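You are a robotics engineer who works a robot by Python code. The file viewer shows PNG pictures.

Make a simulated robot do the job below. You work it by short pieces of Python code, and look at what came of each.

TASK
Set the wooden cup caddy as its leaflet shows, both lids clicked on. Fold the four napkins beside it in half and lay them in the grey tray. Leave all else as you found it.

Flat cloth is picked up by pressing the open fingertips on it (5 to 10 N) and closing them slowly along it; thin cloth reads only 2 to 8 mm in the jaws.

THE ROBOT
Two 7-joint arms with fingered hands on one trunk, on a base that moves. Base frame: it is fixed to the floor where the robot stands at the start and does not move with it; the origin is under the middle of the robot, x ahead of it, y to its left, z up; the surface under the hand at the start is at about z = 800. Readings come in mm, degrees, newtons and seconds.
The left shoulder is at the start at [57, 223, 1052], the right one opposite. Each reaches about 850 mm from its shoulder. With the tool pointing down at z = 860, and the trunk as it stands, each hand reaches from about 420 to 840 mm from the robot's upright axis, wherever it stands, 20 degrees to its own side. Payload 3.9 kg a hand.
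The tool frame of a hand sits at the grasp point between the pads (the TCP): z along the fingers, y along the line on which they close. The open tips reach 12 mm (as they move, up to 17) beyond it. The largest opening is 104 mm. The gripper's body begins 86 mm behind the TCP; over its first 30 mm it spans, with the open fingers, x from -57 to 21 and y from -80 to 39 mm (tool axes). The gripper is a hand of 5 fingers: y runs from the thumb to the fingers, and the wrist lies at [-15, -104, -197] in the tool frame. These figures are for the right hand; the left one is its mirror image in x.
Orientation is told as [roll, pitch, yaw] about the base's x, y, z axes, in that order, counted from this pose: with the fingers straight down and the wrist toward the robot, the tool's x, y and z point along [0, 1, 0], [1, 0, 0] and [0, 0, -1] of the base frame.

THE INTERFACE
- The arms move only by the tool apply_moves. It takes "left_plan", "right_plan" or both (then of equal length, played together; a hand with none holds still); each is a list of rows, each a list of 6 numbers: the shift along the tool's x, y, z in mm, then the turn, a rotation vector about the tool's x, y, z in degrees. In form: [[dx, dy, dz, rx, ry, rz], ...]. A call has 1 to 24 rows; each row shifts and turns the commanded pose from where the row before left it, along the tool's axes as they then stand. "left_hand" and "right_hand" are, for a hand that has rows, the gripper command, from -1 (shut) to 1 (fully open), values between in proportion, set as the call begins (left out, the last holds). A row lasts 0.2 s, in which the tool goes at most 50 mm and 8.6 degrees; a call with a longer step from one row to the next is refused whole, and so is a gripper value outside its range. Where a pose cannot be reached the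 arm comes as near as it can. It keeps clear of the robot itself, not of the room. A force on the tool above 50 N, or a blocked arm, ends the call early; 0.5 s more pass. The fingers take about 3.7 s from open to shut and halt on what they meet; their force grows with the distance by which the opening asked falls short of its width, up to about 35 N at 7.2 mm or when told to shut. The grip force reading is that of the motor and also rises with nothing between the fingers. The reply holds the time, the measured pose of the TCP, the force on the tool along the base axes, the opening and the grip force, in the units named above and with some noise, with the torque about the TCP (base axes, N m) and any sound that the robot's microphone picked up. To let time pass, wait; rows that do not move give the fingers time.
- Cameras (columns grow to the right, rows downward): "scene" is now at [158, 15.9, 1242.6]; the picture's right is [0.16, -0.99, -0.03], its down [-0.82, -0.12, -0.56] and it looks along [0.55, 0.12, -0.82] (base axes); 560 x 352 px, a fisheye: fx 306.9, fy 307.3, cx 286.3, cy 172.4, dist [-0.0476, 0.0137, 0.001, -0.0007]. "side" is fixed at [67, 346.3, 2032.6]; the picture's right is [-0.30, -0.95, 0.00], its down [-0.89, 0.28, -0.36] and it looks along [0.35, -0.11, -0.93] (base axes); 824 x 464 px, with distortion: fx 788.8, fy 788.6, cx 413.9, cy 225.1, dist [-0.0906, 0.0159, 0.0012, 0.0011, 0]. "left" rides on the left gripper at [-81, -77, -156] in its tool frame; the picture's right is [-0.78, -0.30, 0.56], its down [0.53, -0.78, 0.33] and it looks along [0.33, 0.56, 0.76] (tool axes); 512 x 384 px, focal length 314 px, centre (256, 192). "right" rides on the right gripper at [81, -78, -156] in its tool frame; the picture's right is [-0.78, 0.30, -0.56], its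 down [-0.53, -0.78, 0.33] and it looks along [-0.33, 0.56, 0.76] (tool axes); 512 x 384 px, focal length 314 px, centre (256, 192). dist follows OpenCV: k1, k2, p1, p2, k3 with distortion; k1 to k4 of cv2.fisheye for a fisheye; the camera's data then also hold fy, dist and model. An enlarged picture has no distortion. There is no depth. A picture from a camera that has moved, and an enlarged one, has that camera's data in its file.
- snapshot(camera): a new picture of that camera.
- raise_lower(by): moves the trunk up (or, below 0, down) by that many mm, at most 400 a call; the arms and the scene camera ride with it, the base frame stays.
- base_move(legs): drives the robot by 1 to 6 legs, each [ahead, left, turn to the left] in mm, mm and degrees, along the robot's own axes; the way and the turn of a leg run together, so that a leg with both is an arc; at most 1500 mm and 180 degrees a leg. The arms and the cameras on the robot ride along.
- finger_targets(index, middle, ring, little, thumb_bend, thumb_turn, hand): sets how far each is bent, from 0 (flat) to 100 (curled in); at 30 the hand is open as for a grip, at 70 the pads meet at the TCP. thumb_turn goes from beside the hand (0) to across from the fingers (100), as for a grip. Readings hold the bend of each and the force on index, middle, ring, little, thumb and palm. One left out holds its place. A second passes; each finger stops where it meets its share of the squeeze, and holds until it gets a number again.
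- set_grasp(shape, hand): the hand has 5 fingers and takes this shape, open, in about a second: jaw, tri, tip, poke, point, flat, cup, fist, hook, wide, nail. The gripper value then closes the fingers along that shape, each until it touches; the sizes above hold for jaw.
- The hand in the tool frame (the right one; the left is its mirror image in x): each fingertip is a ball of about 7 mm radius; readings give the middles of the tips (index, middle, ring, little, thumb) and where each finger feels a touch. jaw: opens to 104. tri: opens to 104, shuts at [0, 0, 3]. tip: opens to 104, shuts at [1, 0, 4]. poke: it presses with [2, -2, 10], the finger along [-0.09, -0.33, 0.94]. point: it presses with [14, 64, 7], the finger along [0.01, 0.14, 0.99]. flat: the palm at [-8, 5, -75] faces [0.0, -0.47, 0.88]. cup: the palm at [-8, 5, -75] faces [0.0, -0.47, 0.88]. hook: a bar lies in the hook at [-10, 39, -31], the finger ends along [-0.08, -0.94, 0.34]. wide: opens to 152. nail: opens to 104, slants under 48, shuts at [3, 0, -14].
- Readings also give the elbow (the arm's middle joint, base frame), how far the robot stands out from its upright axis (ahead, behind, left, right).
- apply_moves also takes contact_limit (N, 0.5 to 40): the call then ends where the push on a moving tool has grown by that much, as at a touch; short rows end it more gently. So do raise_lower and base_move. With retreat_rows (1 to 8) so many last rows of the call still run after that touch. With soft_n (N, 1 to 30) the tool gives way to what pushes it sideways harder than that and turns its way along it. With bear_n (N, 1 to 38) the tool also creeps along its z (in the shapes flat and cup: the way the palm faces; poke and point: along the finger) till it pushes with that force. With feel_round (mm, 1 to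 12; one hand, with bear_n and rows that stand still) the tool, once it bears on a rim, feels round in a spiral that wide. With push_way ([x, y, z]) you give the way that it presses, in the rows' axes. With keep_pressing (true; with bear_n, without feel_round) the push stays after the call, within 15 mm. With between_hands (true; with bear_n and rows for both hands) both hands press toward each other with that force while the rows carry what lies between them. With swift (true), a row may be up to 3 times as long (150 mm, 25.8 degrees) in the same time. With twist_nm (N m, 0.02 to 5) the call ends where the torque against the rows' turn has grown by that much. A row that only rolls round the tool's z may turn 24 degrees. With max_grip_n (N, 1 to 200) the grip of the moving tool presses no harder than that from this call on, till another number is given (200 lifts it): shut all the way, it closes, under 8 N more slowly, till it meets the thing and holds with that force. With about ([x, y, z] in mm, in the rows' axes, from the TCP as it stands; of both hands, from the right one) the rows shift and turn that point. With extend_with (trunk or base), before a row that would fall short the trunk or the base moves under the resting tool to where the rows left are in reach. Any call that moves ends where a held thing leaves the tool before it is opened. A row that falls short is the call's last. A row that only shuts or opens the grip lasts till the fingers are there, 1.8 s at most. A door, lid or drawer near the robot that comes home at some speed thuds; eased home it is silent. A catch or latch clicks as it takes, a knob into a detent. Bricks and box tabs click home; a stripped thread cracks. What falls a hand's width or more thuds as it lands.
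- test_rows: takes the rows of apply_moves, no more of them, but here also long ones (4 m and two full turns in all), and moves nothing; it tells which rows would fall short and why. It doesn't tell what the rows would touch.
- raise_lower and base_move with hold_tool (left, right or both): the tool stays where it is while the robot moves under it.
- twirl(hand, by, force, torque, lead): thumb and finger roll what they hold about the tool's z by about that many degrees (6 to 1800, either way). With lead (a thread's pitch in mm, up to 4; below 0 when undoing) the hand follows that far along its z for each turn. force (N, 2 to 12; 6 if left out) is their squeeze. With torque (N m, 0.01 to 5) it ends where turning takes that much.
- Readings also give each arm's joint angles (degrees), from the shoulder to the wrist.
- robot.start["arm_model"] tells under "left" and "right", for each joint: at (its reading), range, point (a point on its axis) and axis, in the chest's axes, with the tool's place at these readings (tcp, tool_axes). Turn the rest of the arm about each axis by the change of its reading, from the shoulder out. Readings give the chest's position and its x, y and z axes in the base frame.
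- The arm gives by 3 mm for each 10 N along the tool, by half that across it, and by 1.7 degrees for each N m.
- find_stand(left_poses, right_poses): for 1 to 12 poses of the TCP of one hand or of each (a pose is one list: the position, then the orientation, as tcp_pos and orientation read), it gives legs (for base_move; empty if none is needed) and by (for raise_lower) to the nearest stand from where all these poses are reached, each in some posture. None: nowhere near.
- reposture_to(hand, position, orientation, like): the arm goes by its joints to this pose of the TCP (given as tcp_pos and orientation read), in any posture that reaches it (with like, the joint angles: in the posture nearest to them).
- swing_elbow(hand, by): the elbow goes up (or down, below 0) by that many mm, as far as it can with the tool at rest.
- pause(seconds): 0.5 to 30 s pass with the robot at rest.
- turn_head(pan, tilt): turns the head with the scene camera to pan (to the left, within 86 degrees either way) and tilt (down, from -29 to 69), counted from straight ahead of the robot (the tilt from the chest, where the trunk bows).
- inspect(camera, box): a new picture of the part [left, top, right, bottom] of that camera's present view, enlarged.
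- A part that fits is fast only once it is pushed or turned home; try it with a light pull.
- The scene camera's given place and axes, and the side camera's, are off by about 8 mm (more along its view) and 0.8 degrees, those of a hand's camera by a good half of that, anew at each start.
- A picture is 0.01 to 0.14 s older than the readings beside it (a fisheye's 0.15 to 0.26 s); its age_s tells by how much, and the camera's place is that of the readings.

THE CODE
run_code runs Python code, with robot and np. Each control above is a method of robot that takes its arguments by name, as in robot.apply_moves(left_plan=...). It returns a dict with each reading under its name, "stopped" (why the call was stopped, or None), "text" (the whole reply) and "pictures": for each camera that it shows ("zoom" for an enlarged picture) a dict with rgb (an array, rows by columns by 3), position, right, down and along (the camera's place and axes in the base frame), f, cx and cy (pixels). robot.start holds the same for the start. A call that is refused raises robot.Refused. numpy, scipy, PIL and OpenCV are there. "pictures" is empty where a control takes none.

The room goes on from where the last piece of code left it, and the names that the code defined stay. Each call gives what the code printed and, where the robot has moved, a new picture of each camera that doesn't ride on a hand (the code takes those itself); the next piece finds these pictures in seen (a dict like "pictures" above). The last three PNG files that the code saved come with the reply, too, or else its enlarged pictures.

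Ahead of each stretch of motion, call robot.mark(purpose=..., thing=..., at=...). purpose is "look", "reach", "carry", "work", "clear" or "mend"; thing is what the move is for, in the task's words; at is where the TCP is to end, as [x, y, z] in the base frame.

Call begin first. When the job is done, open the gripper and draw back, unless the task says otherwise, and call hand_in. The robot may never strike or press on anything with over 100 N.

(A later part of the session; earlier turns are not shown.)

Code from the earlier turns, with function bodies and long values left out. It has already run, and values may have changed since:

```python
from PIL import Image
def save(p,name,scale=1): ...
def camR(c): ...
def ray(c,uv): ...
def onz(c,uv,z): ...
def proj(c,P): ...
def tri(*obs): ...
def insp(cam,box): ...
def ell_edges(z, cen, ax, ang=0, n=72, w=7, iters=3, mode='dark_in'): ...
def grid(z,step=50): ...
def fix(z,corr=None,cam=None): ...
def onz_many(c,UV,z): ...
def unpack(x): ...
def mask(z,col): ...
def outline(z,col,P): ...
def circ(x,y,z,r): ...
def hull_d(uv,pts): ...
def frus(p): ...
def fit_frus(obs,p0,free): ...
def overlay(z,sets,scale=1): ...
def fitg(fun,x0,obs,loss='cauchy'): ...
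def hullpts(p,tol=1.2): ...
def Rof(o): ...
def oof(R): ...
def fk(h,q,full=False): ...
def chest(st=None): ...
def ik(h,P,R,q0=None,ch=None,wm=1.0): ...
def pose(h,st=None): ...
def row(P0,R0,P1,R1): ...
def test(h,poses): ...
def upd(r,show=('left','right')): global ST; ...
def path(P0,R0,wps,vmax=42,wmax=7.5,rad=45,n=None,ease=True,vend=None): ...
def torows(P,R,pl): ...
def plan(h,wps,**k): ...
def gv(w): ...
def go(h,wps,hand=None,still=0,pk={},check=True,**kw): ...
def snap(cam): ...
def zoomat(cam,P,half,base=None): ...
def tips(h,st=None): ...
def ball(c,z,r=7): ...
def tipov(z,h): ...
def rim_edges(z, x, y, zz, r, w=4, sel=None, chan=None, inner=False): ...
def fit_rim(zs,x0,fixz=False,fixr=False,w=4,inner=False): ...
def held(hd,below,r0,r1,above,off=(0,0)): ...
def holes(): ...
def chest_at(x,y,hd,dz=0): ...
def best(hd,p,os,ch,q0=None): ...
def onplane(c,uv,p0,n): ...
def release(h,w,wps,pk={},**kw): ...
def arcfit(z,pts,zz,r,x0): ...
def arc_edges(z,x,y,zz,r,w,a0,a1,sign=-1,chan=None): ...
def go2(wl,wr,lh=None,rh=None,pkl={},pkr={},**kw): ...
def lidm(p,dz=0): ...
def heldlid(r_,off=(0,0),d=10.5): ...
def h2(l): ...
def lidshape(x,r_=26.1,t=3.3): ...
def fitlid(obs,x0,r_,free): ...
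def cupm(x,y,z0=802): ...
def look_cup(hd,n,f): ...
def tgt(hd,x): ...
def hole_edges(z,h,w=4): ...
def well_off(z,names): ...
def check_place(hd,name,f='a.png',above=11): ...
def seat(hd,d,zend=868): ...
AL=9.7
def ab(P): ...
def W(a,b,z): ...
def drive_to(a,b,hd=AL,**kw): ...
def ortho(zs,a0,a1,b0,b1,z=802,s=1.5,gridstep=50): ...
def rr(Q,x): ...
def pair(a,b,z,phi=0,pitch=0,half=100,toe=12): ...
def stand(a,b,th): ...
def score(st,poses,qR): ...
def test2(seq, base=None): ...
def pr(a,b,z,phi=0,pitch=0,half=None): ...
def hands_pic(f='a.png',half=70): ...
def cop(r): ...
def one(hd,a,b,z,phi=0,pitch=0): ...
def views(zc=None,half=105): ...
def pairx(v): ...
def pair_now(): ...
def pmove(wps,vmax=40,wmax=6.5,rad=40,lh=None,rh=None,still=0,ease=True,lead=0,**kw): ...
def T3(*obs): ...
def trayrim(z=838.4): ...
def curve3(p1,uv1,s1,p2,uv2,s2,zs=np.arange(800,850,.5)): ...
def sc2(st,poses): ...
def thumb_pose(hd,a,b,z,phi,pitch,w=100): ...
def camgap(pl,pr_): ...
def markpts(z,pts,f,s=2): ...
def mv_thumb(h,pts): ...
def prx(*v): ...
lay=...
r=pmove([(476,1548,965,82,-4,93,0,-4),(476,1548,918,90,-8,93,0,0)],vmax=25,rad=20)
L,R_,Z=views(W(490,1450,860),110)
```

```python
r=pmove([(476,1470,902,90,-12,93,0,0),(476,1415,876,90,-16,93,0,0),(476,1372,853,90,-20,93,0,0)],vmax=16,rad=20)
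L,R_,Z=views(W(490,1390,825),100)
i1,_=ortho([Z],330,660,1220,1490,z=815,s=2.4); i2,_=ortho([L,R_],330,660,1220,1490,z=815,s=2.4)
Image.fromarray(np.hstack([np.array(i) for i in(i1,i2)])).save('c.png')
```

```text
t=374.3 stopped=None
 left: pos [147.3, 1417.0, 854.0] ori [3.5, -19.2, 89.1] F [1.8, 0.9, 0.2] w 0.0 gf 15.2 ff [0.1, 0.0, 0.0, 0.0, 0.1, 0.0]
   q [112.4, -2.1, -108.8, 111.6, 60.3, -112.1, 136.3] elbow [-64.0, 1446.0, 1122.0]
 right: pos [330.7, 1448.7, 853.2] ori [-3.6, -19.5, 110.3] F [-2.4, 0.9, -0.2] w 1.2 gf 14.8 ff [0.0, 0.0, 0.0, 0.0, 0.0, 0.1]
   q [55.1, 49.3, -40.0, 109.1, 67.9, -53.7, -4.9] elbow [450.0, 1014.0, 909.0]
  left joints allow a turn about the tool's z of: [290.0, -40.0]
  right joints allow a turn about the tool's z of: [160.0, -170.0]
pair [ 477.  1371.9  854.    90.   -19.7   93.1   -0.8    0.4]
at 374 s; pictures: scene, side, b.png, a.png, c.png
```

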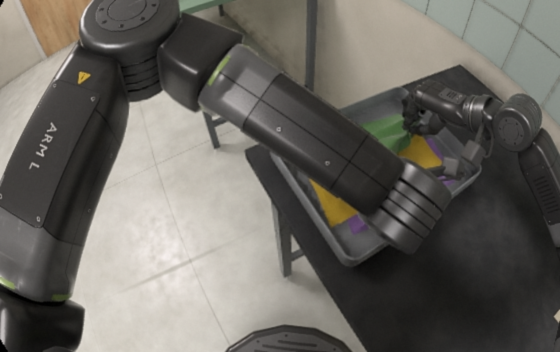

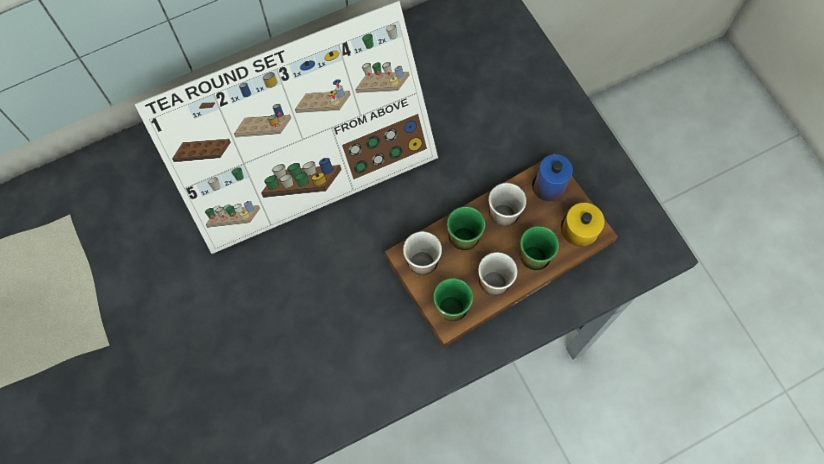

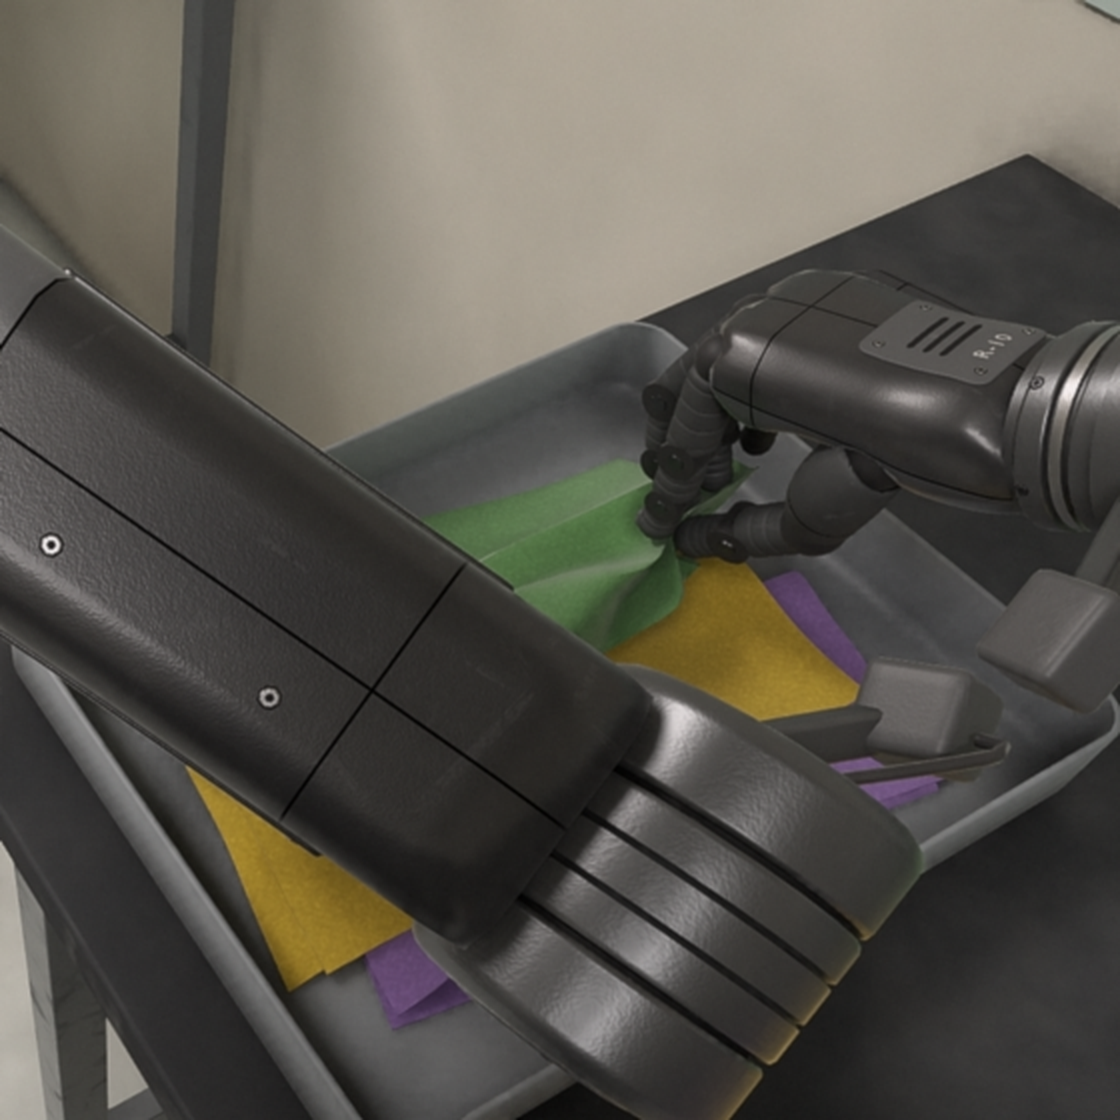

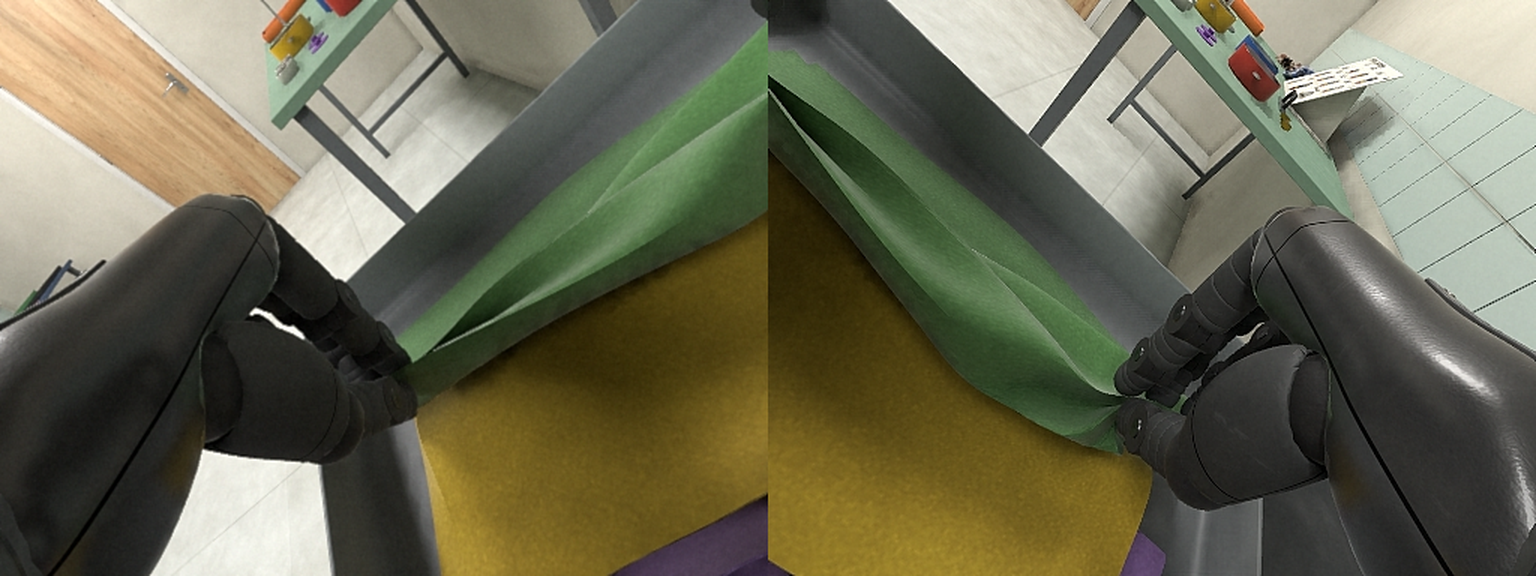

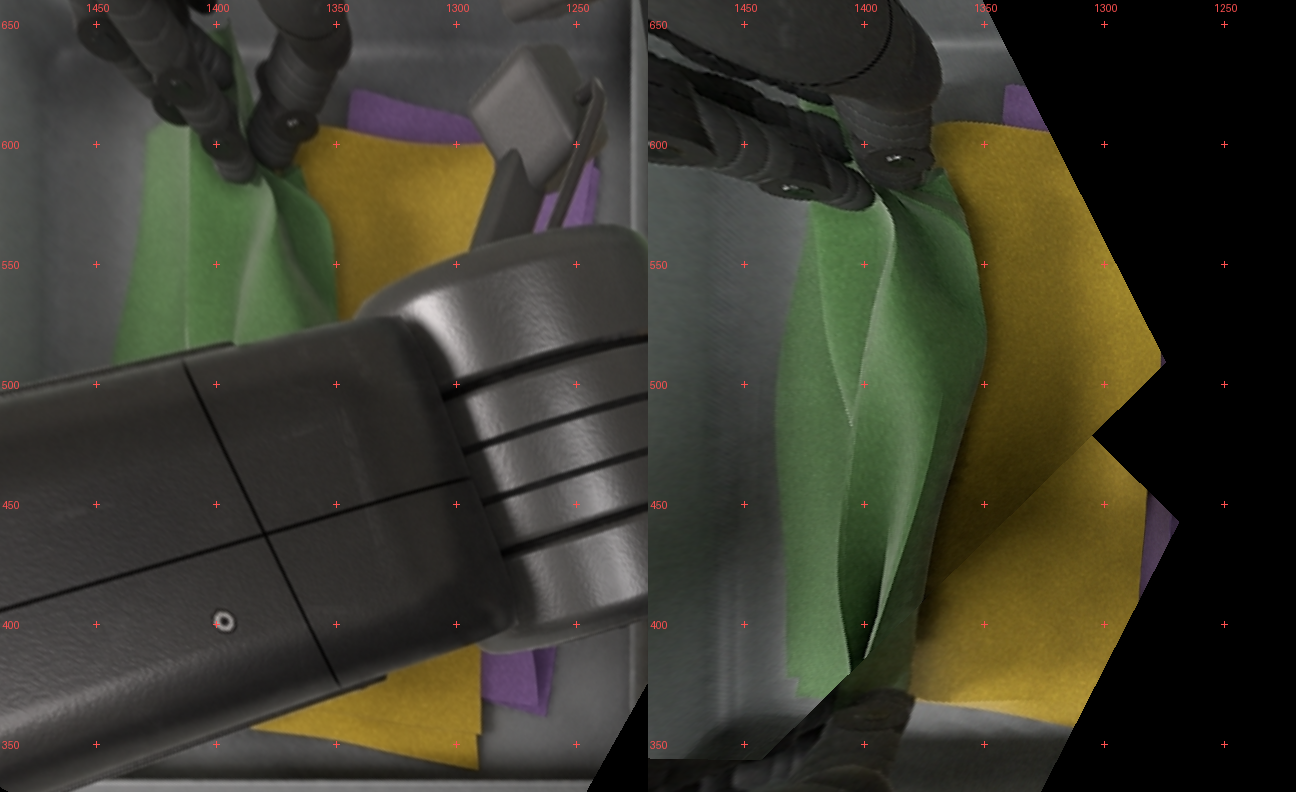

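```python
r=pmove([(476,1350,852,90,-13,93,0,0)],vmax=8)
L,R_,Z=views(W(490,1390,825),100)
i1,_=ortho([Z],330,660,1220,1490,z=808,s=2.4); i2,_=ortho([L,R_],330,660,1220,1490,z=808,s=2.4)
Image.fromarray(np.hstack([np.array(i) for i in(i1,i2)])).save('c.png')
```

```text
t=375.9 stopped=None
 left: pos [149.7, 1395.1, 851.7] ori [2.3, -13.2, 89.4] F [1.7, 0.7, 0.0] w 0.0 gf 15.0 ff [0.0, 0.0, 0.0, 0.0, 0.0, 0.0]
   q [111.4, -1.4, -105.2, 112.2, 63.8, -110.6, 136.7] elbow [-67.0, 1449.0, 1117.0]
 right: pos [333.2, 1426.9, 852.3] ori [-2.3, -13.2, 110.2] F [-2.3, 0.9, -0.1] w 1.2 gf 14.5 ff [0.0, 0.0, 0.0, 0.0, 0.1, 0.1]
   q [57.8, 50.8, -41.0, 110.2, 70.4, -60.8, -3.3] elbow [456.0, 1014.0, 921.0]
  left joints allow a turn about the tool's z of: [290.0, -40.0]
  right joints allow a turn about the tool's z of: [160.0, -170.0]
pair [ 475.7 1350.1  851.7   90.1  -13.4   93.1    0.6    0.1]
at 376 s; pictures: scene, side, b.png, a.png, c.png
```

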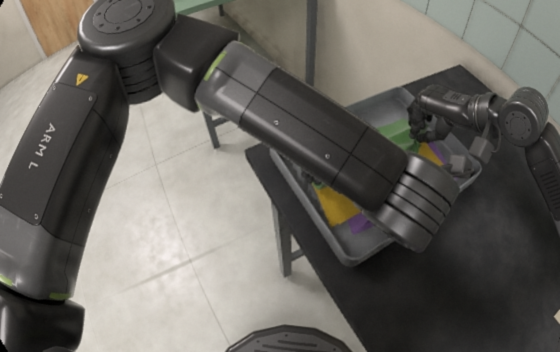

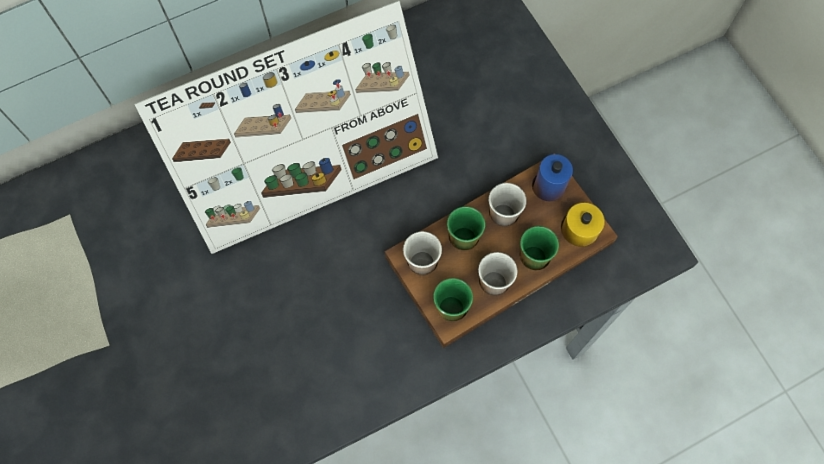

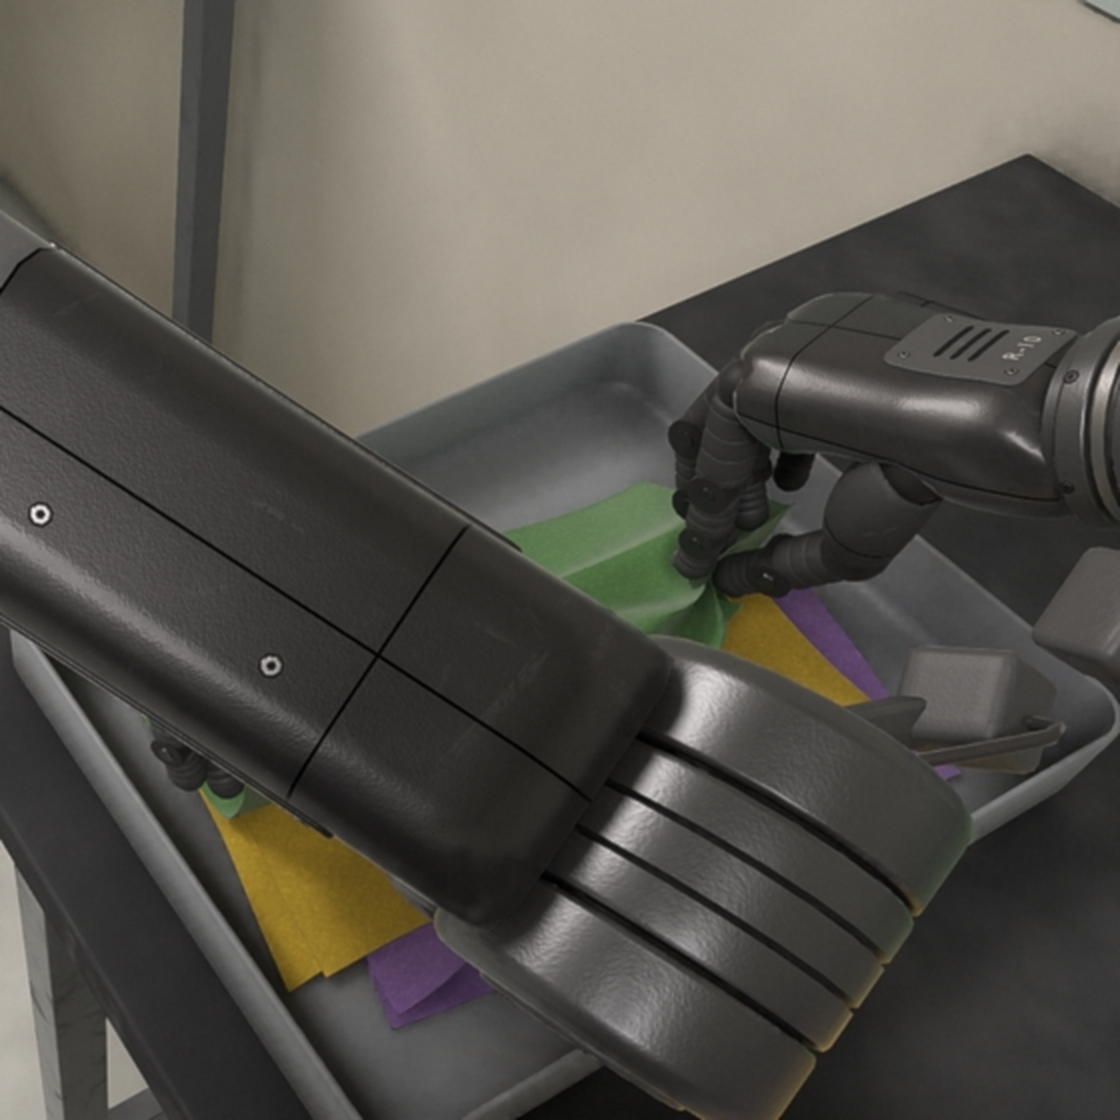

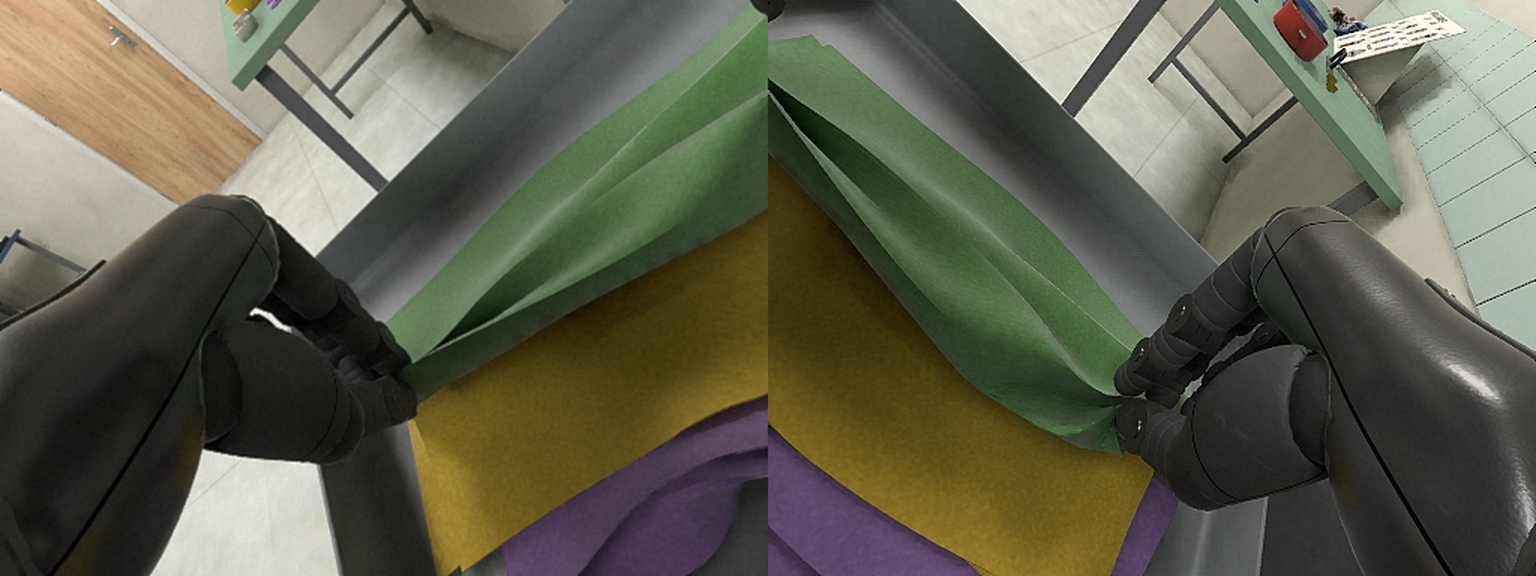

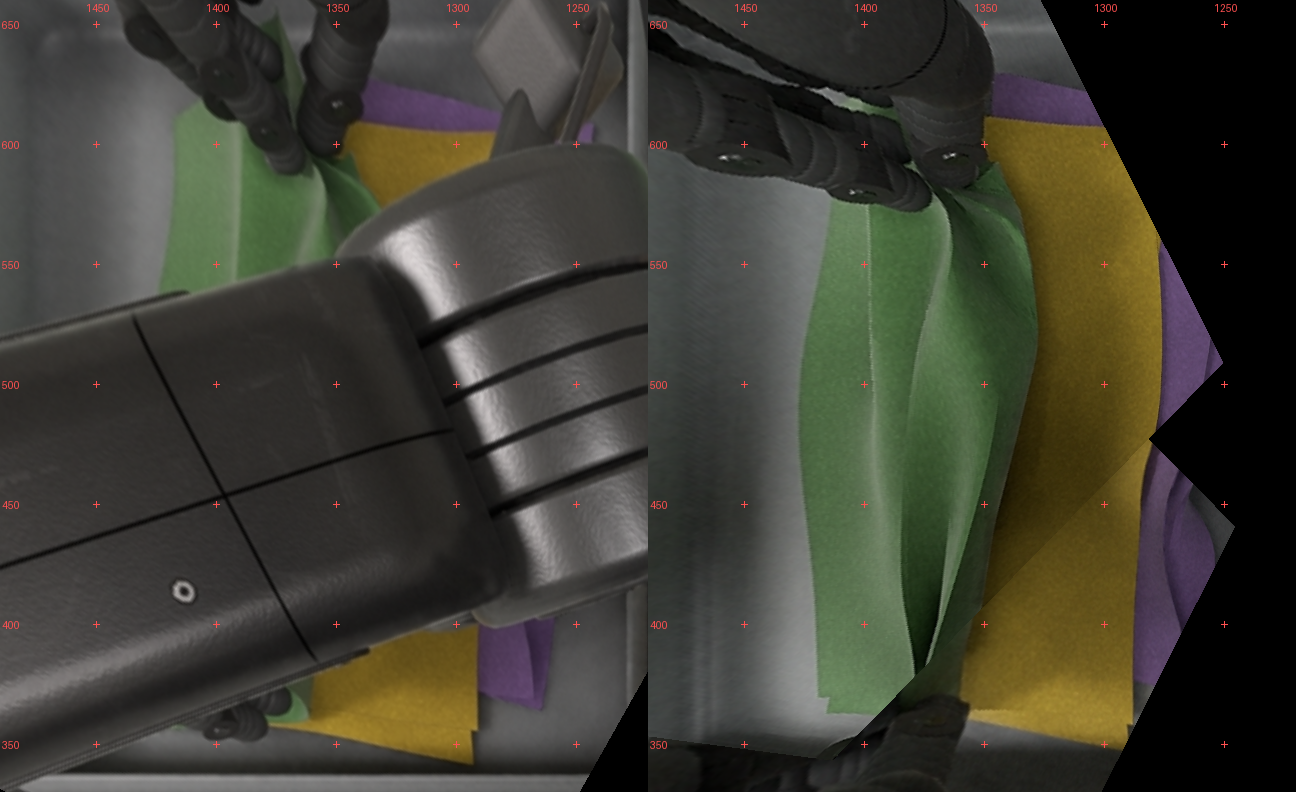

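```python
robot.mark(purpose='clear',thing='green napkin',at=[float(x) for x in W(476,1333,860)])
r=pmove([(476,1333,858,90,-7,93,0,0)],vmax=4,lh=gv(45),rh=gv(45),lead=1,still=1)
L,R_,Z=views(W(490,1390,825),100)
i1,_=ortho([Z],330,660,1220,1490,z=818,s=2.4); i2,_=ortho([L,R_],330,660,1220,1490,z=818,s=2.4)
Image.fromarray(np.hstack([np.array(i) for i in(i1,i2)])).save('c.png')
```

```text
t=378.9 stopped=None
 left: pos [153.4, 1378.8, 857.5] ori [1.2, -6.8, 89.7] F [0.3, 0.3, -0.1] w 44.6 gf 0.0 ff [0.0, 0.0, 0.0, 0.0, 0.1, 0.1]
   q [116.4, -1.3, -105.7, 112.1, 71.9, -102.5, 137.9] elbow [-71.0, 1442.0, 1147.0]
 right: pos [335.8, 1409.8, 857.7] ori [-1.2, -7.0, 109.7] F [-0.3, 0.5, -0.2] w 45.6 gf 0.1 ff [0.0, 0.0, 0.0, 0.0, 0.0, 0.1]
   q [61.2, 51.0, -42.2, 110.2, 72.3, -68.2, -1.3] elbow [460.0, 1019.0, 934.0]
  left joints allow a turn about the tool's z of: [290.0, -50.0]
  right joints allow a turn about the tool's z of: [160.0, -170.0]
pair [ 476.  1333.2  857.5   90.    -7.    92.5    0.2   -0.2]
at 379 s; pictures: scene, side, b.png, a.png, c.png
```

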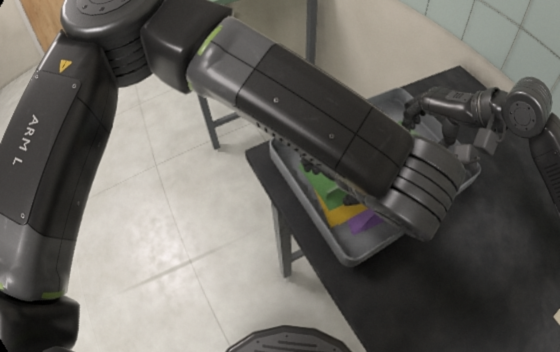

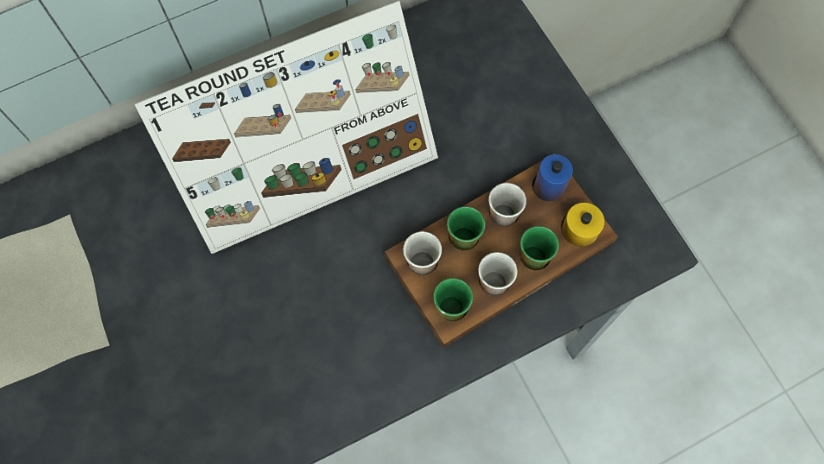

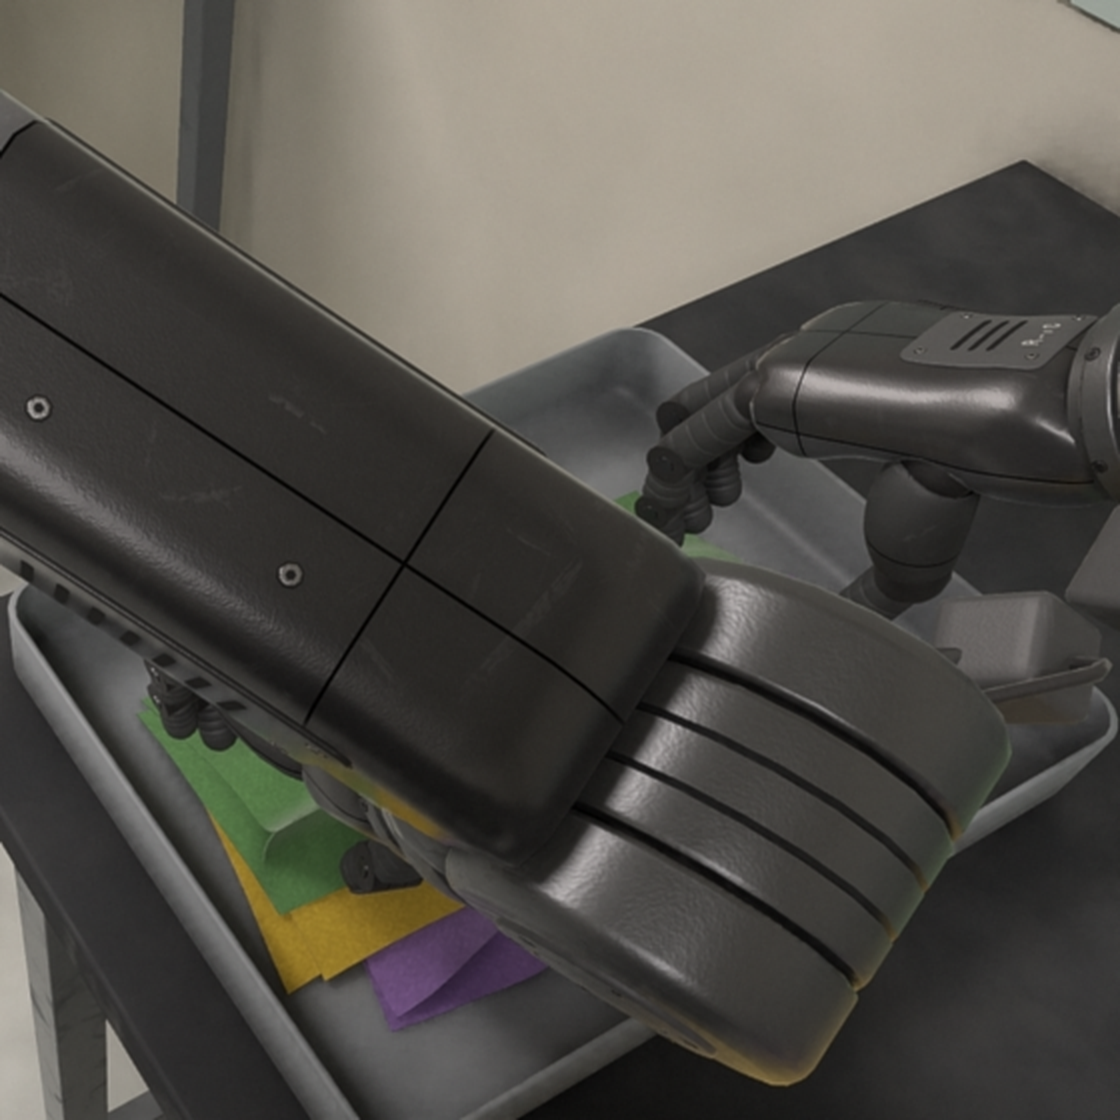

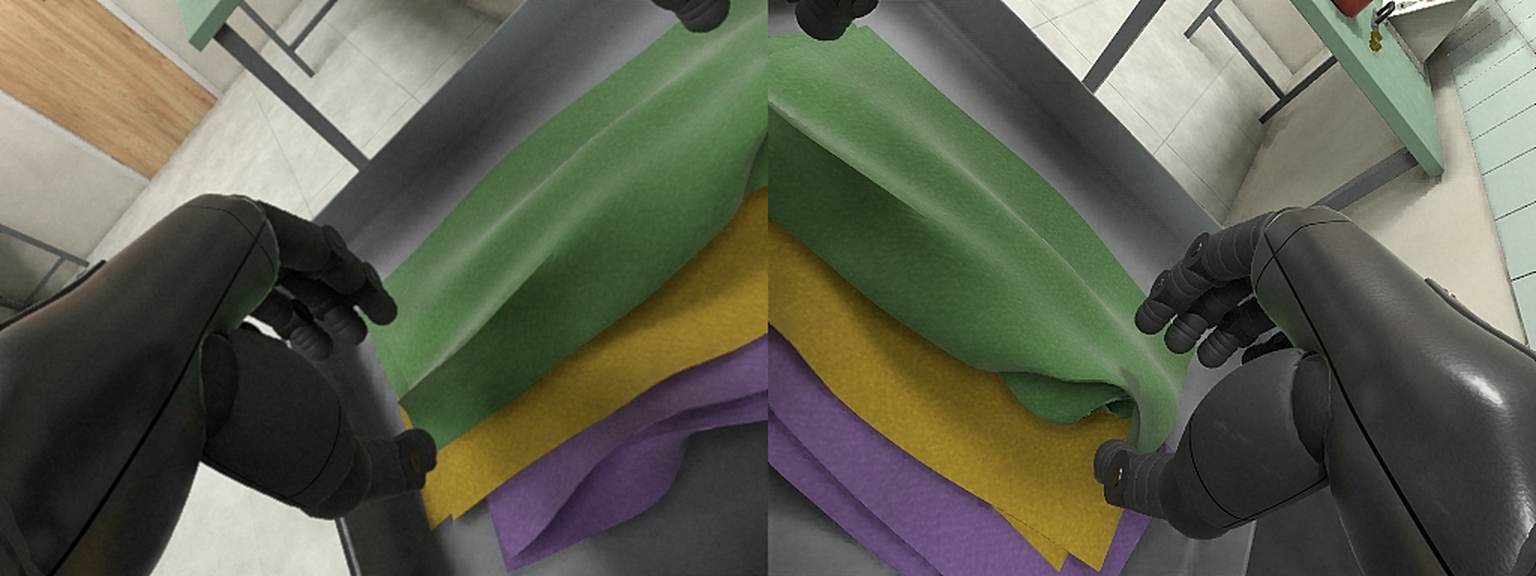

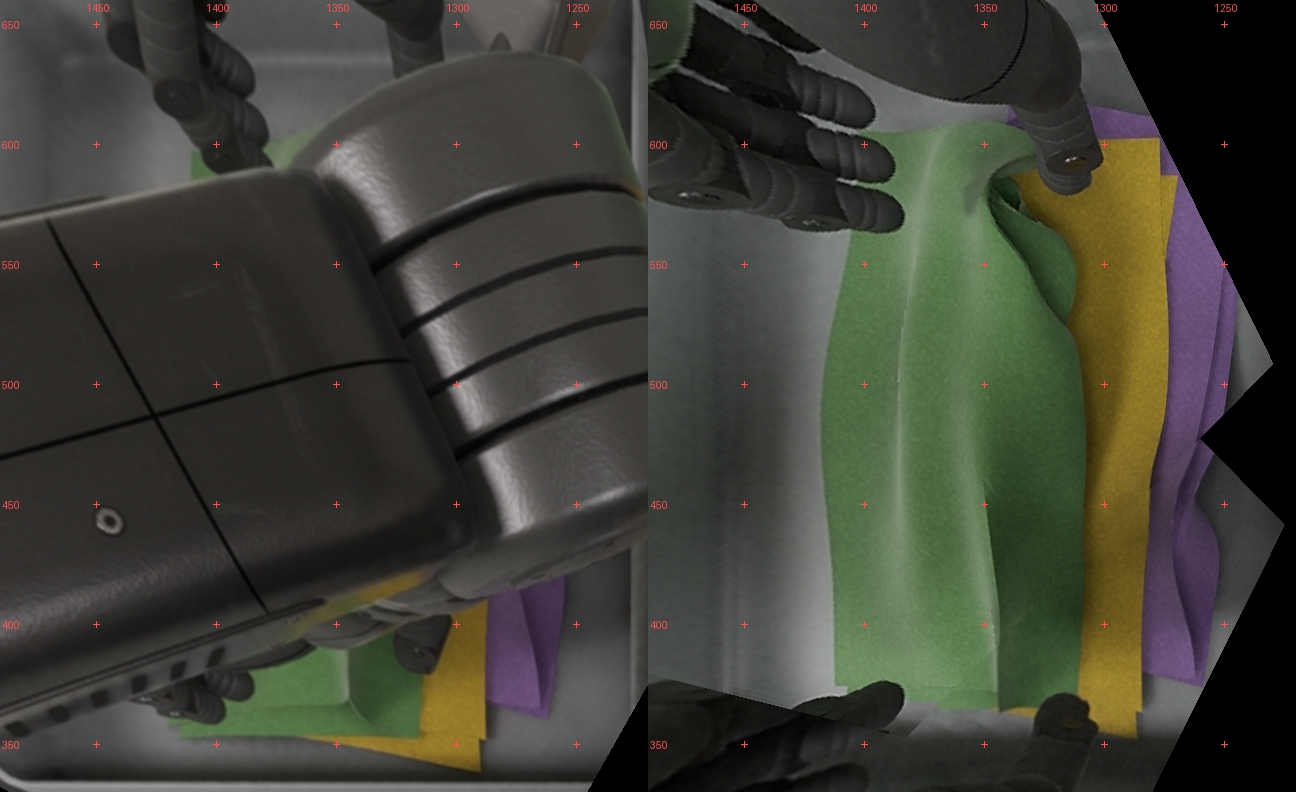

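```python
zr=zoomat('right',W(570,1345,830),85); save(zr,'a.png',2)
zs=zoomat('scene',W(365,1365,825),40); save(zs,'b.png',2)
zl=zoomat('left',W(390,1345,830),90); save(zl,'c.png',2)
```

```text
at 379 s; pictures: a.png, b.png, c.png
```

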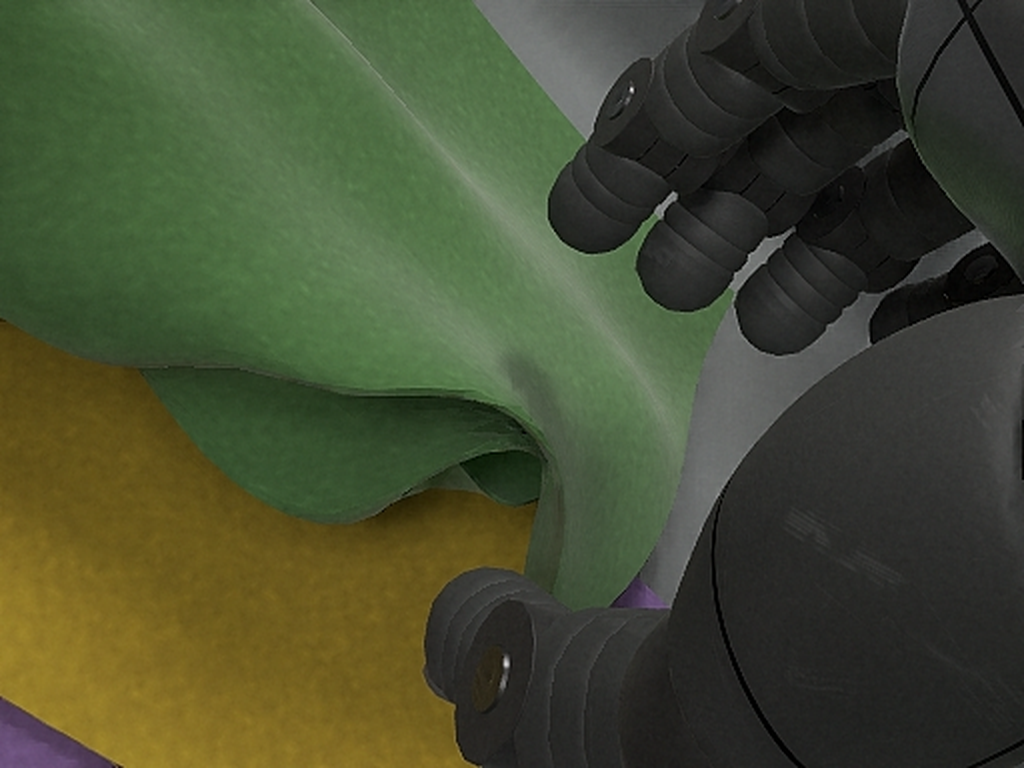

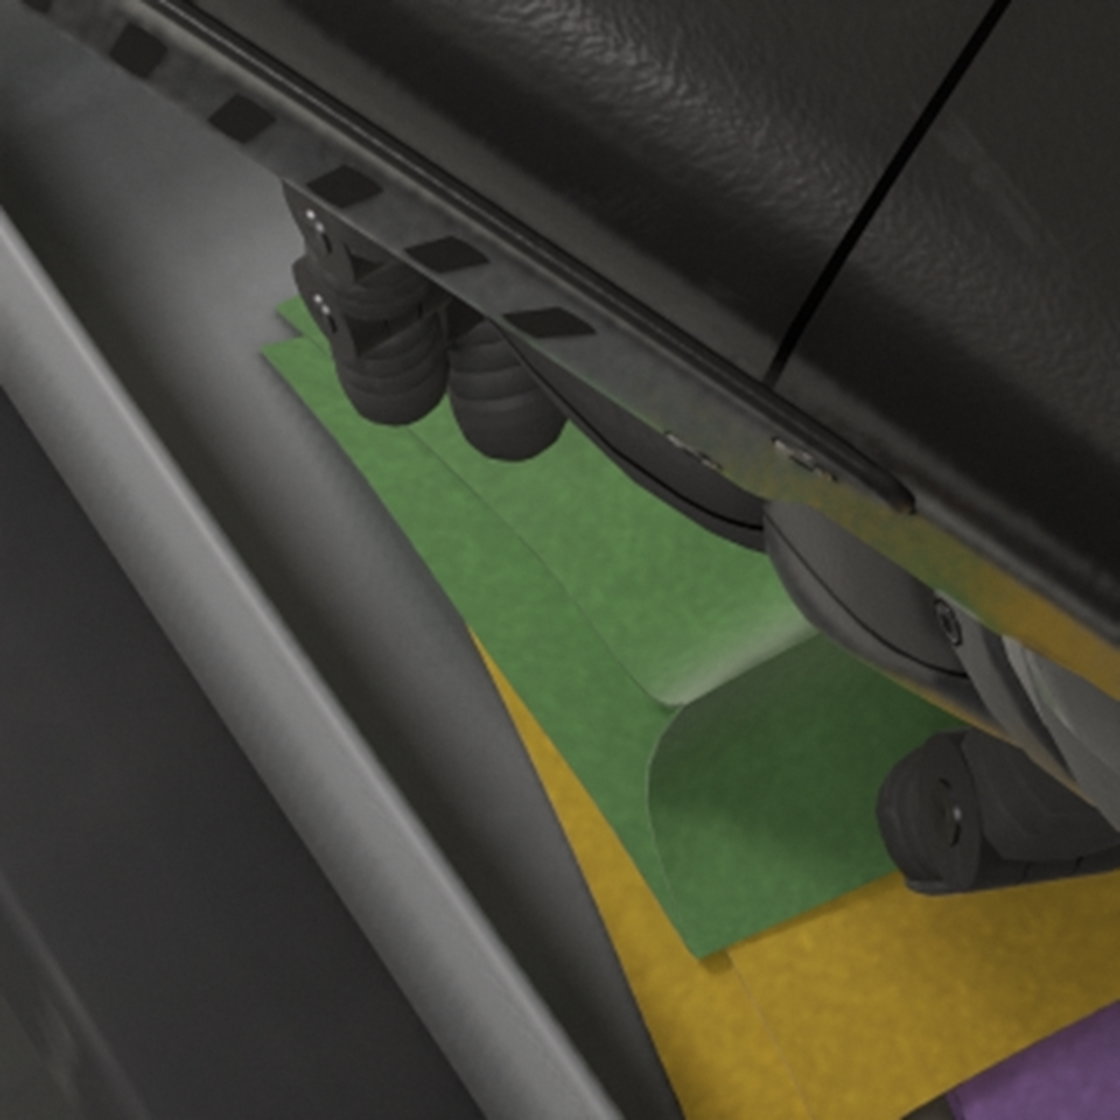

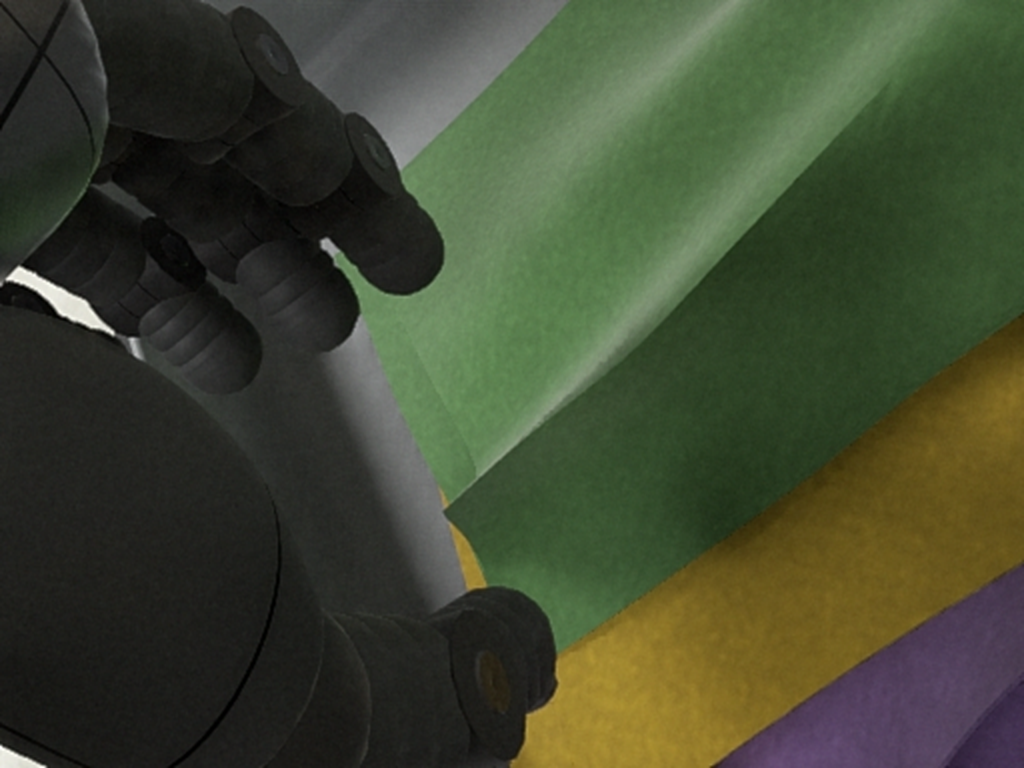

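```python
r=pmove([(480,1340,890,90,-3,96,0,0),(490,1430,905,90,3,104,0,0)],vmax=22,rad=25)
L,R_,Z=views(W(490,1370,825),105)
i1,_=ortho([Z],330,660,1220,1490,z=822,s=2.4); i2,_=ortho([L,R_],330,660,1220,1490,z=822,s=2.4)
Image.fromarray(np.hstack([np.array(i) for i in(i1,i2)])).save('c.png')
```

```text
t=381.1 stopped=None
 left: pos [138.9, 1474.0, 905.0] ori [-0.5, 3.0, 89.6] F [0.2, -0.1, 0.0] w 44.6 gf 0.1 ff [0.0, 0.0, 0.0, 0.0, 0.0, 0.0]
   q [119.2, 15.9, -101.4, 105.4, 75.5, -93.3, 115.1] elbow [-162.0, 1478.0, 1157.0]
 right: pos [344.9, 1509.8, 904.7] ori [0.5, 3.1, 109.9] F [-0.3, 0.6, -0.1] w 45.6 gf 0.1 ff [0.0, 0.1, 0.1, 0.1, 0.1, 0.1]
   q [82.2, 30.2, -49.1, 79.0, 72.4, -83.5, -8.1] elbow [423.0, 1153.0, 979.0]
  left joints allow a turn about the tool's z of: [250.0, -100.0]
  right joints allow a turn about the tool's z of: [150.0, -60.0]
pair [ 489.8 1429.6  905.    90.     3.1  104.5   -0.3    0.4]
at 381 s; pictures: scene, side, b.png, a.png, c.png
```

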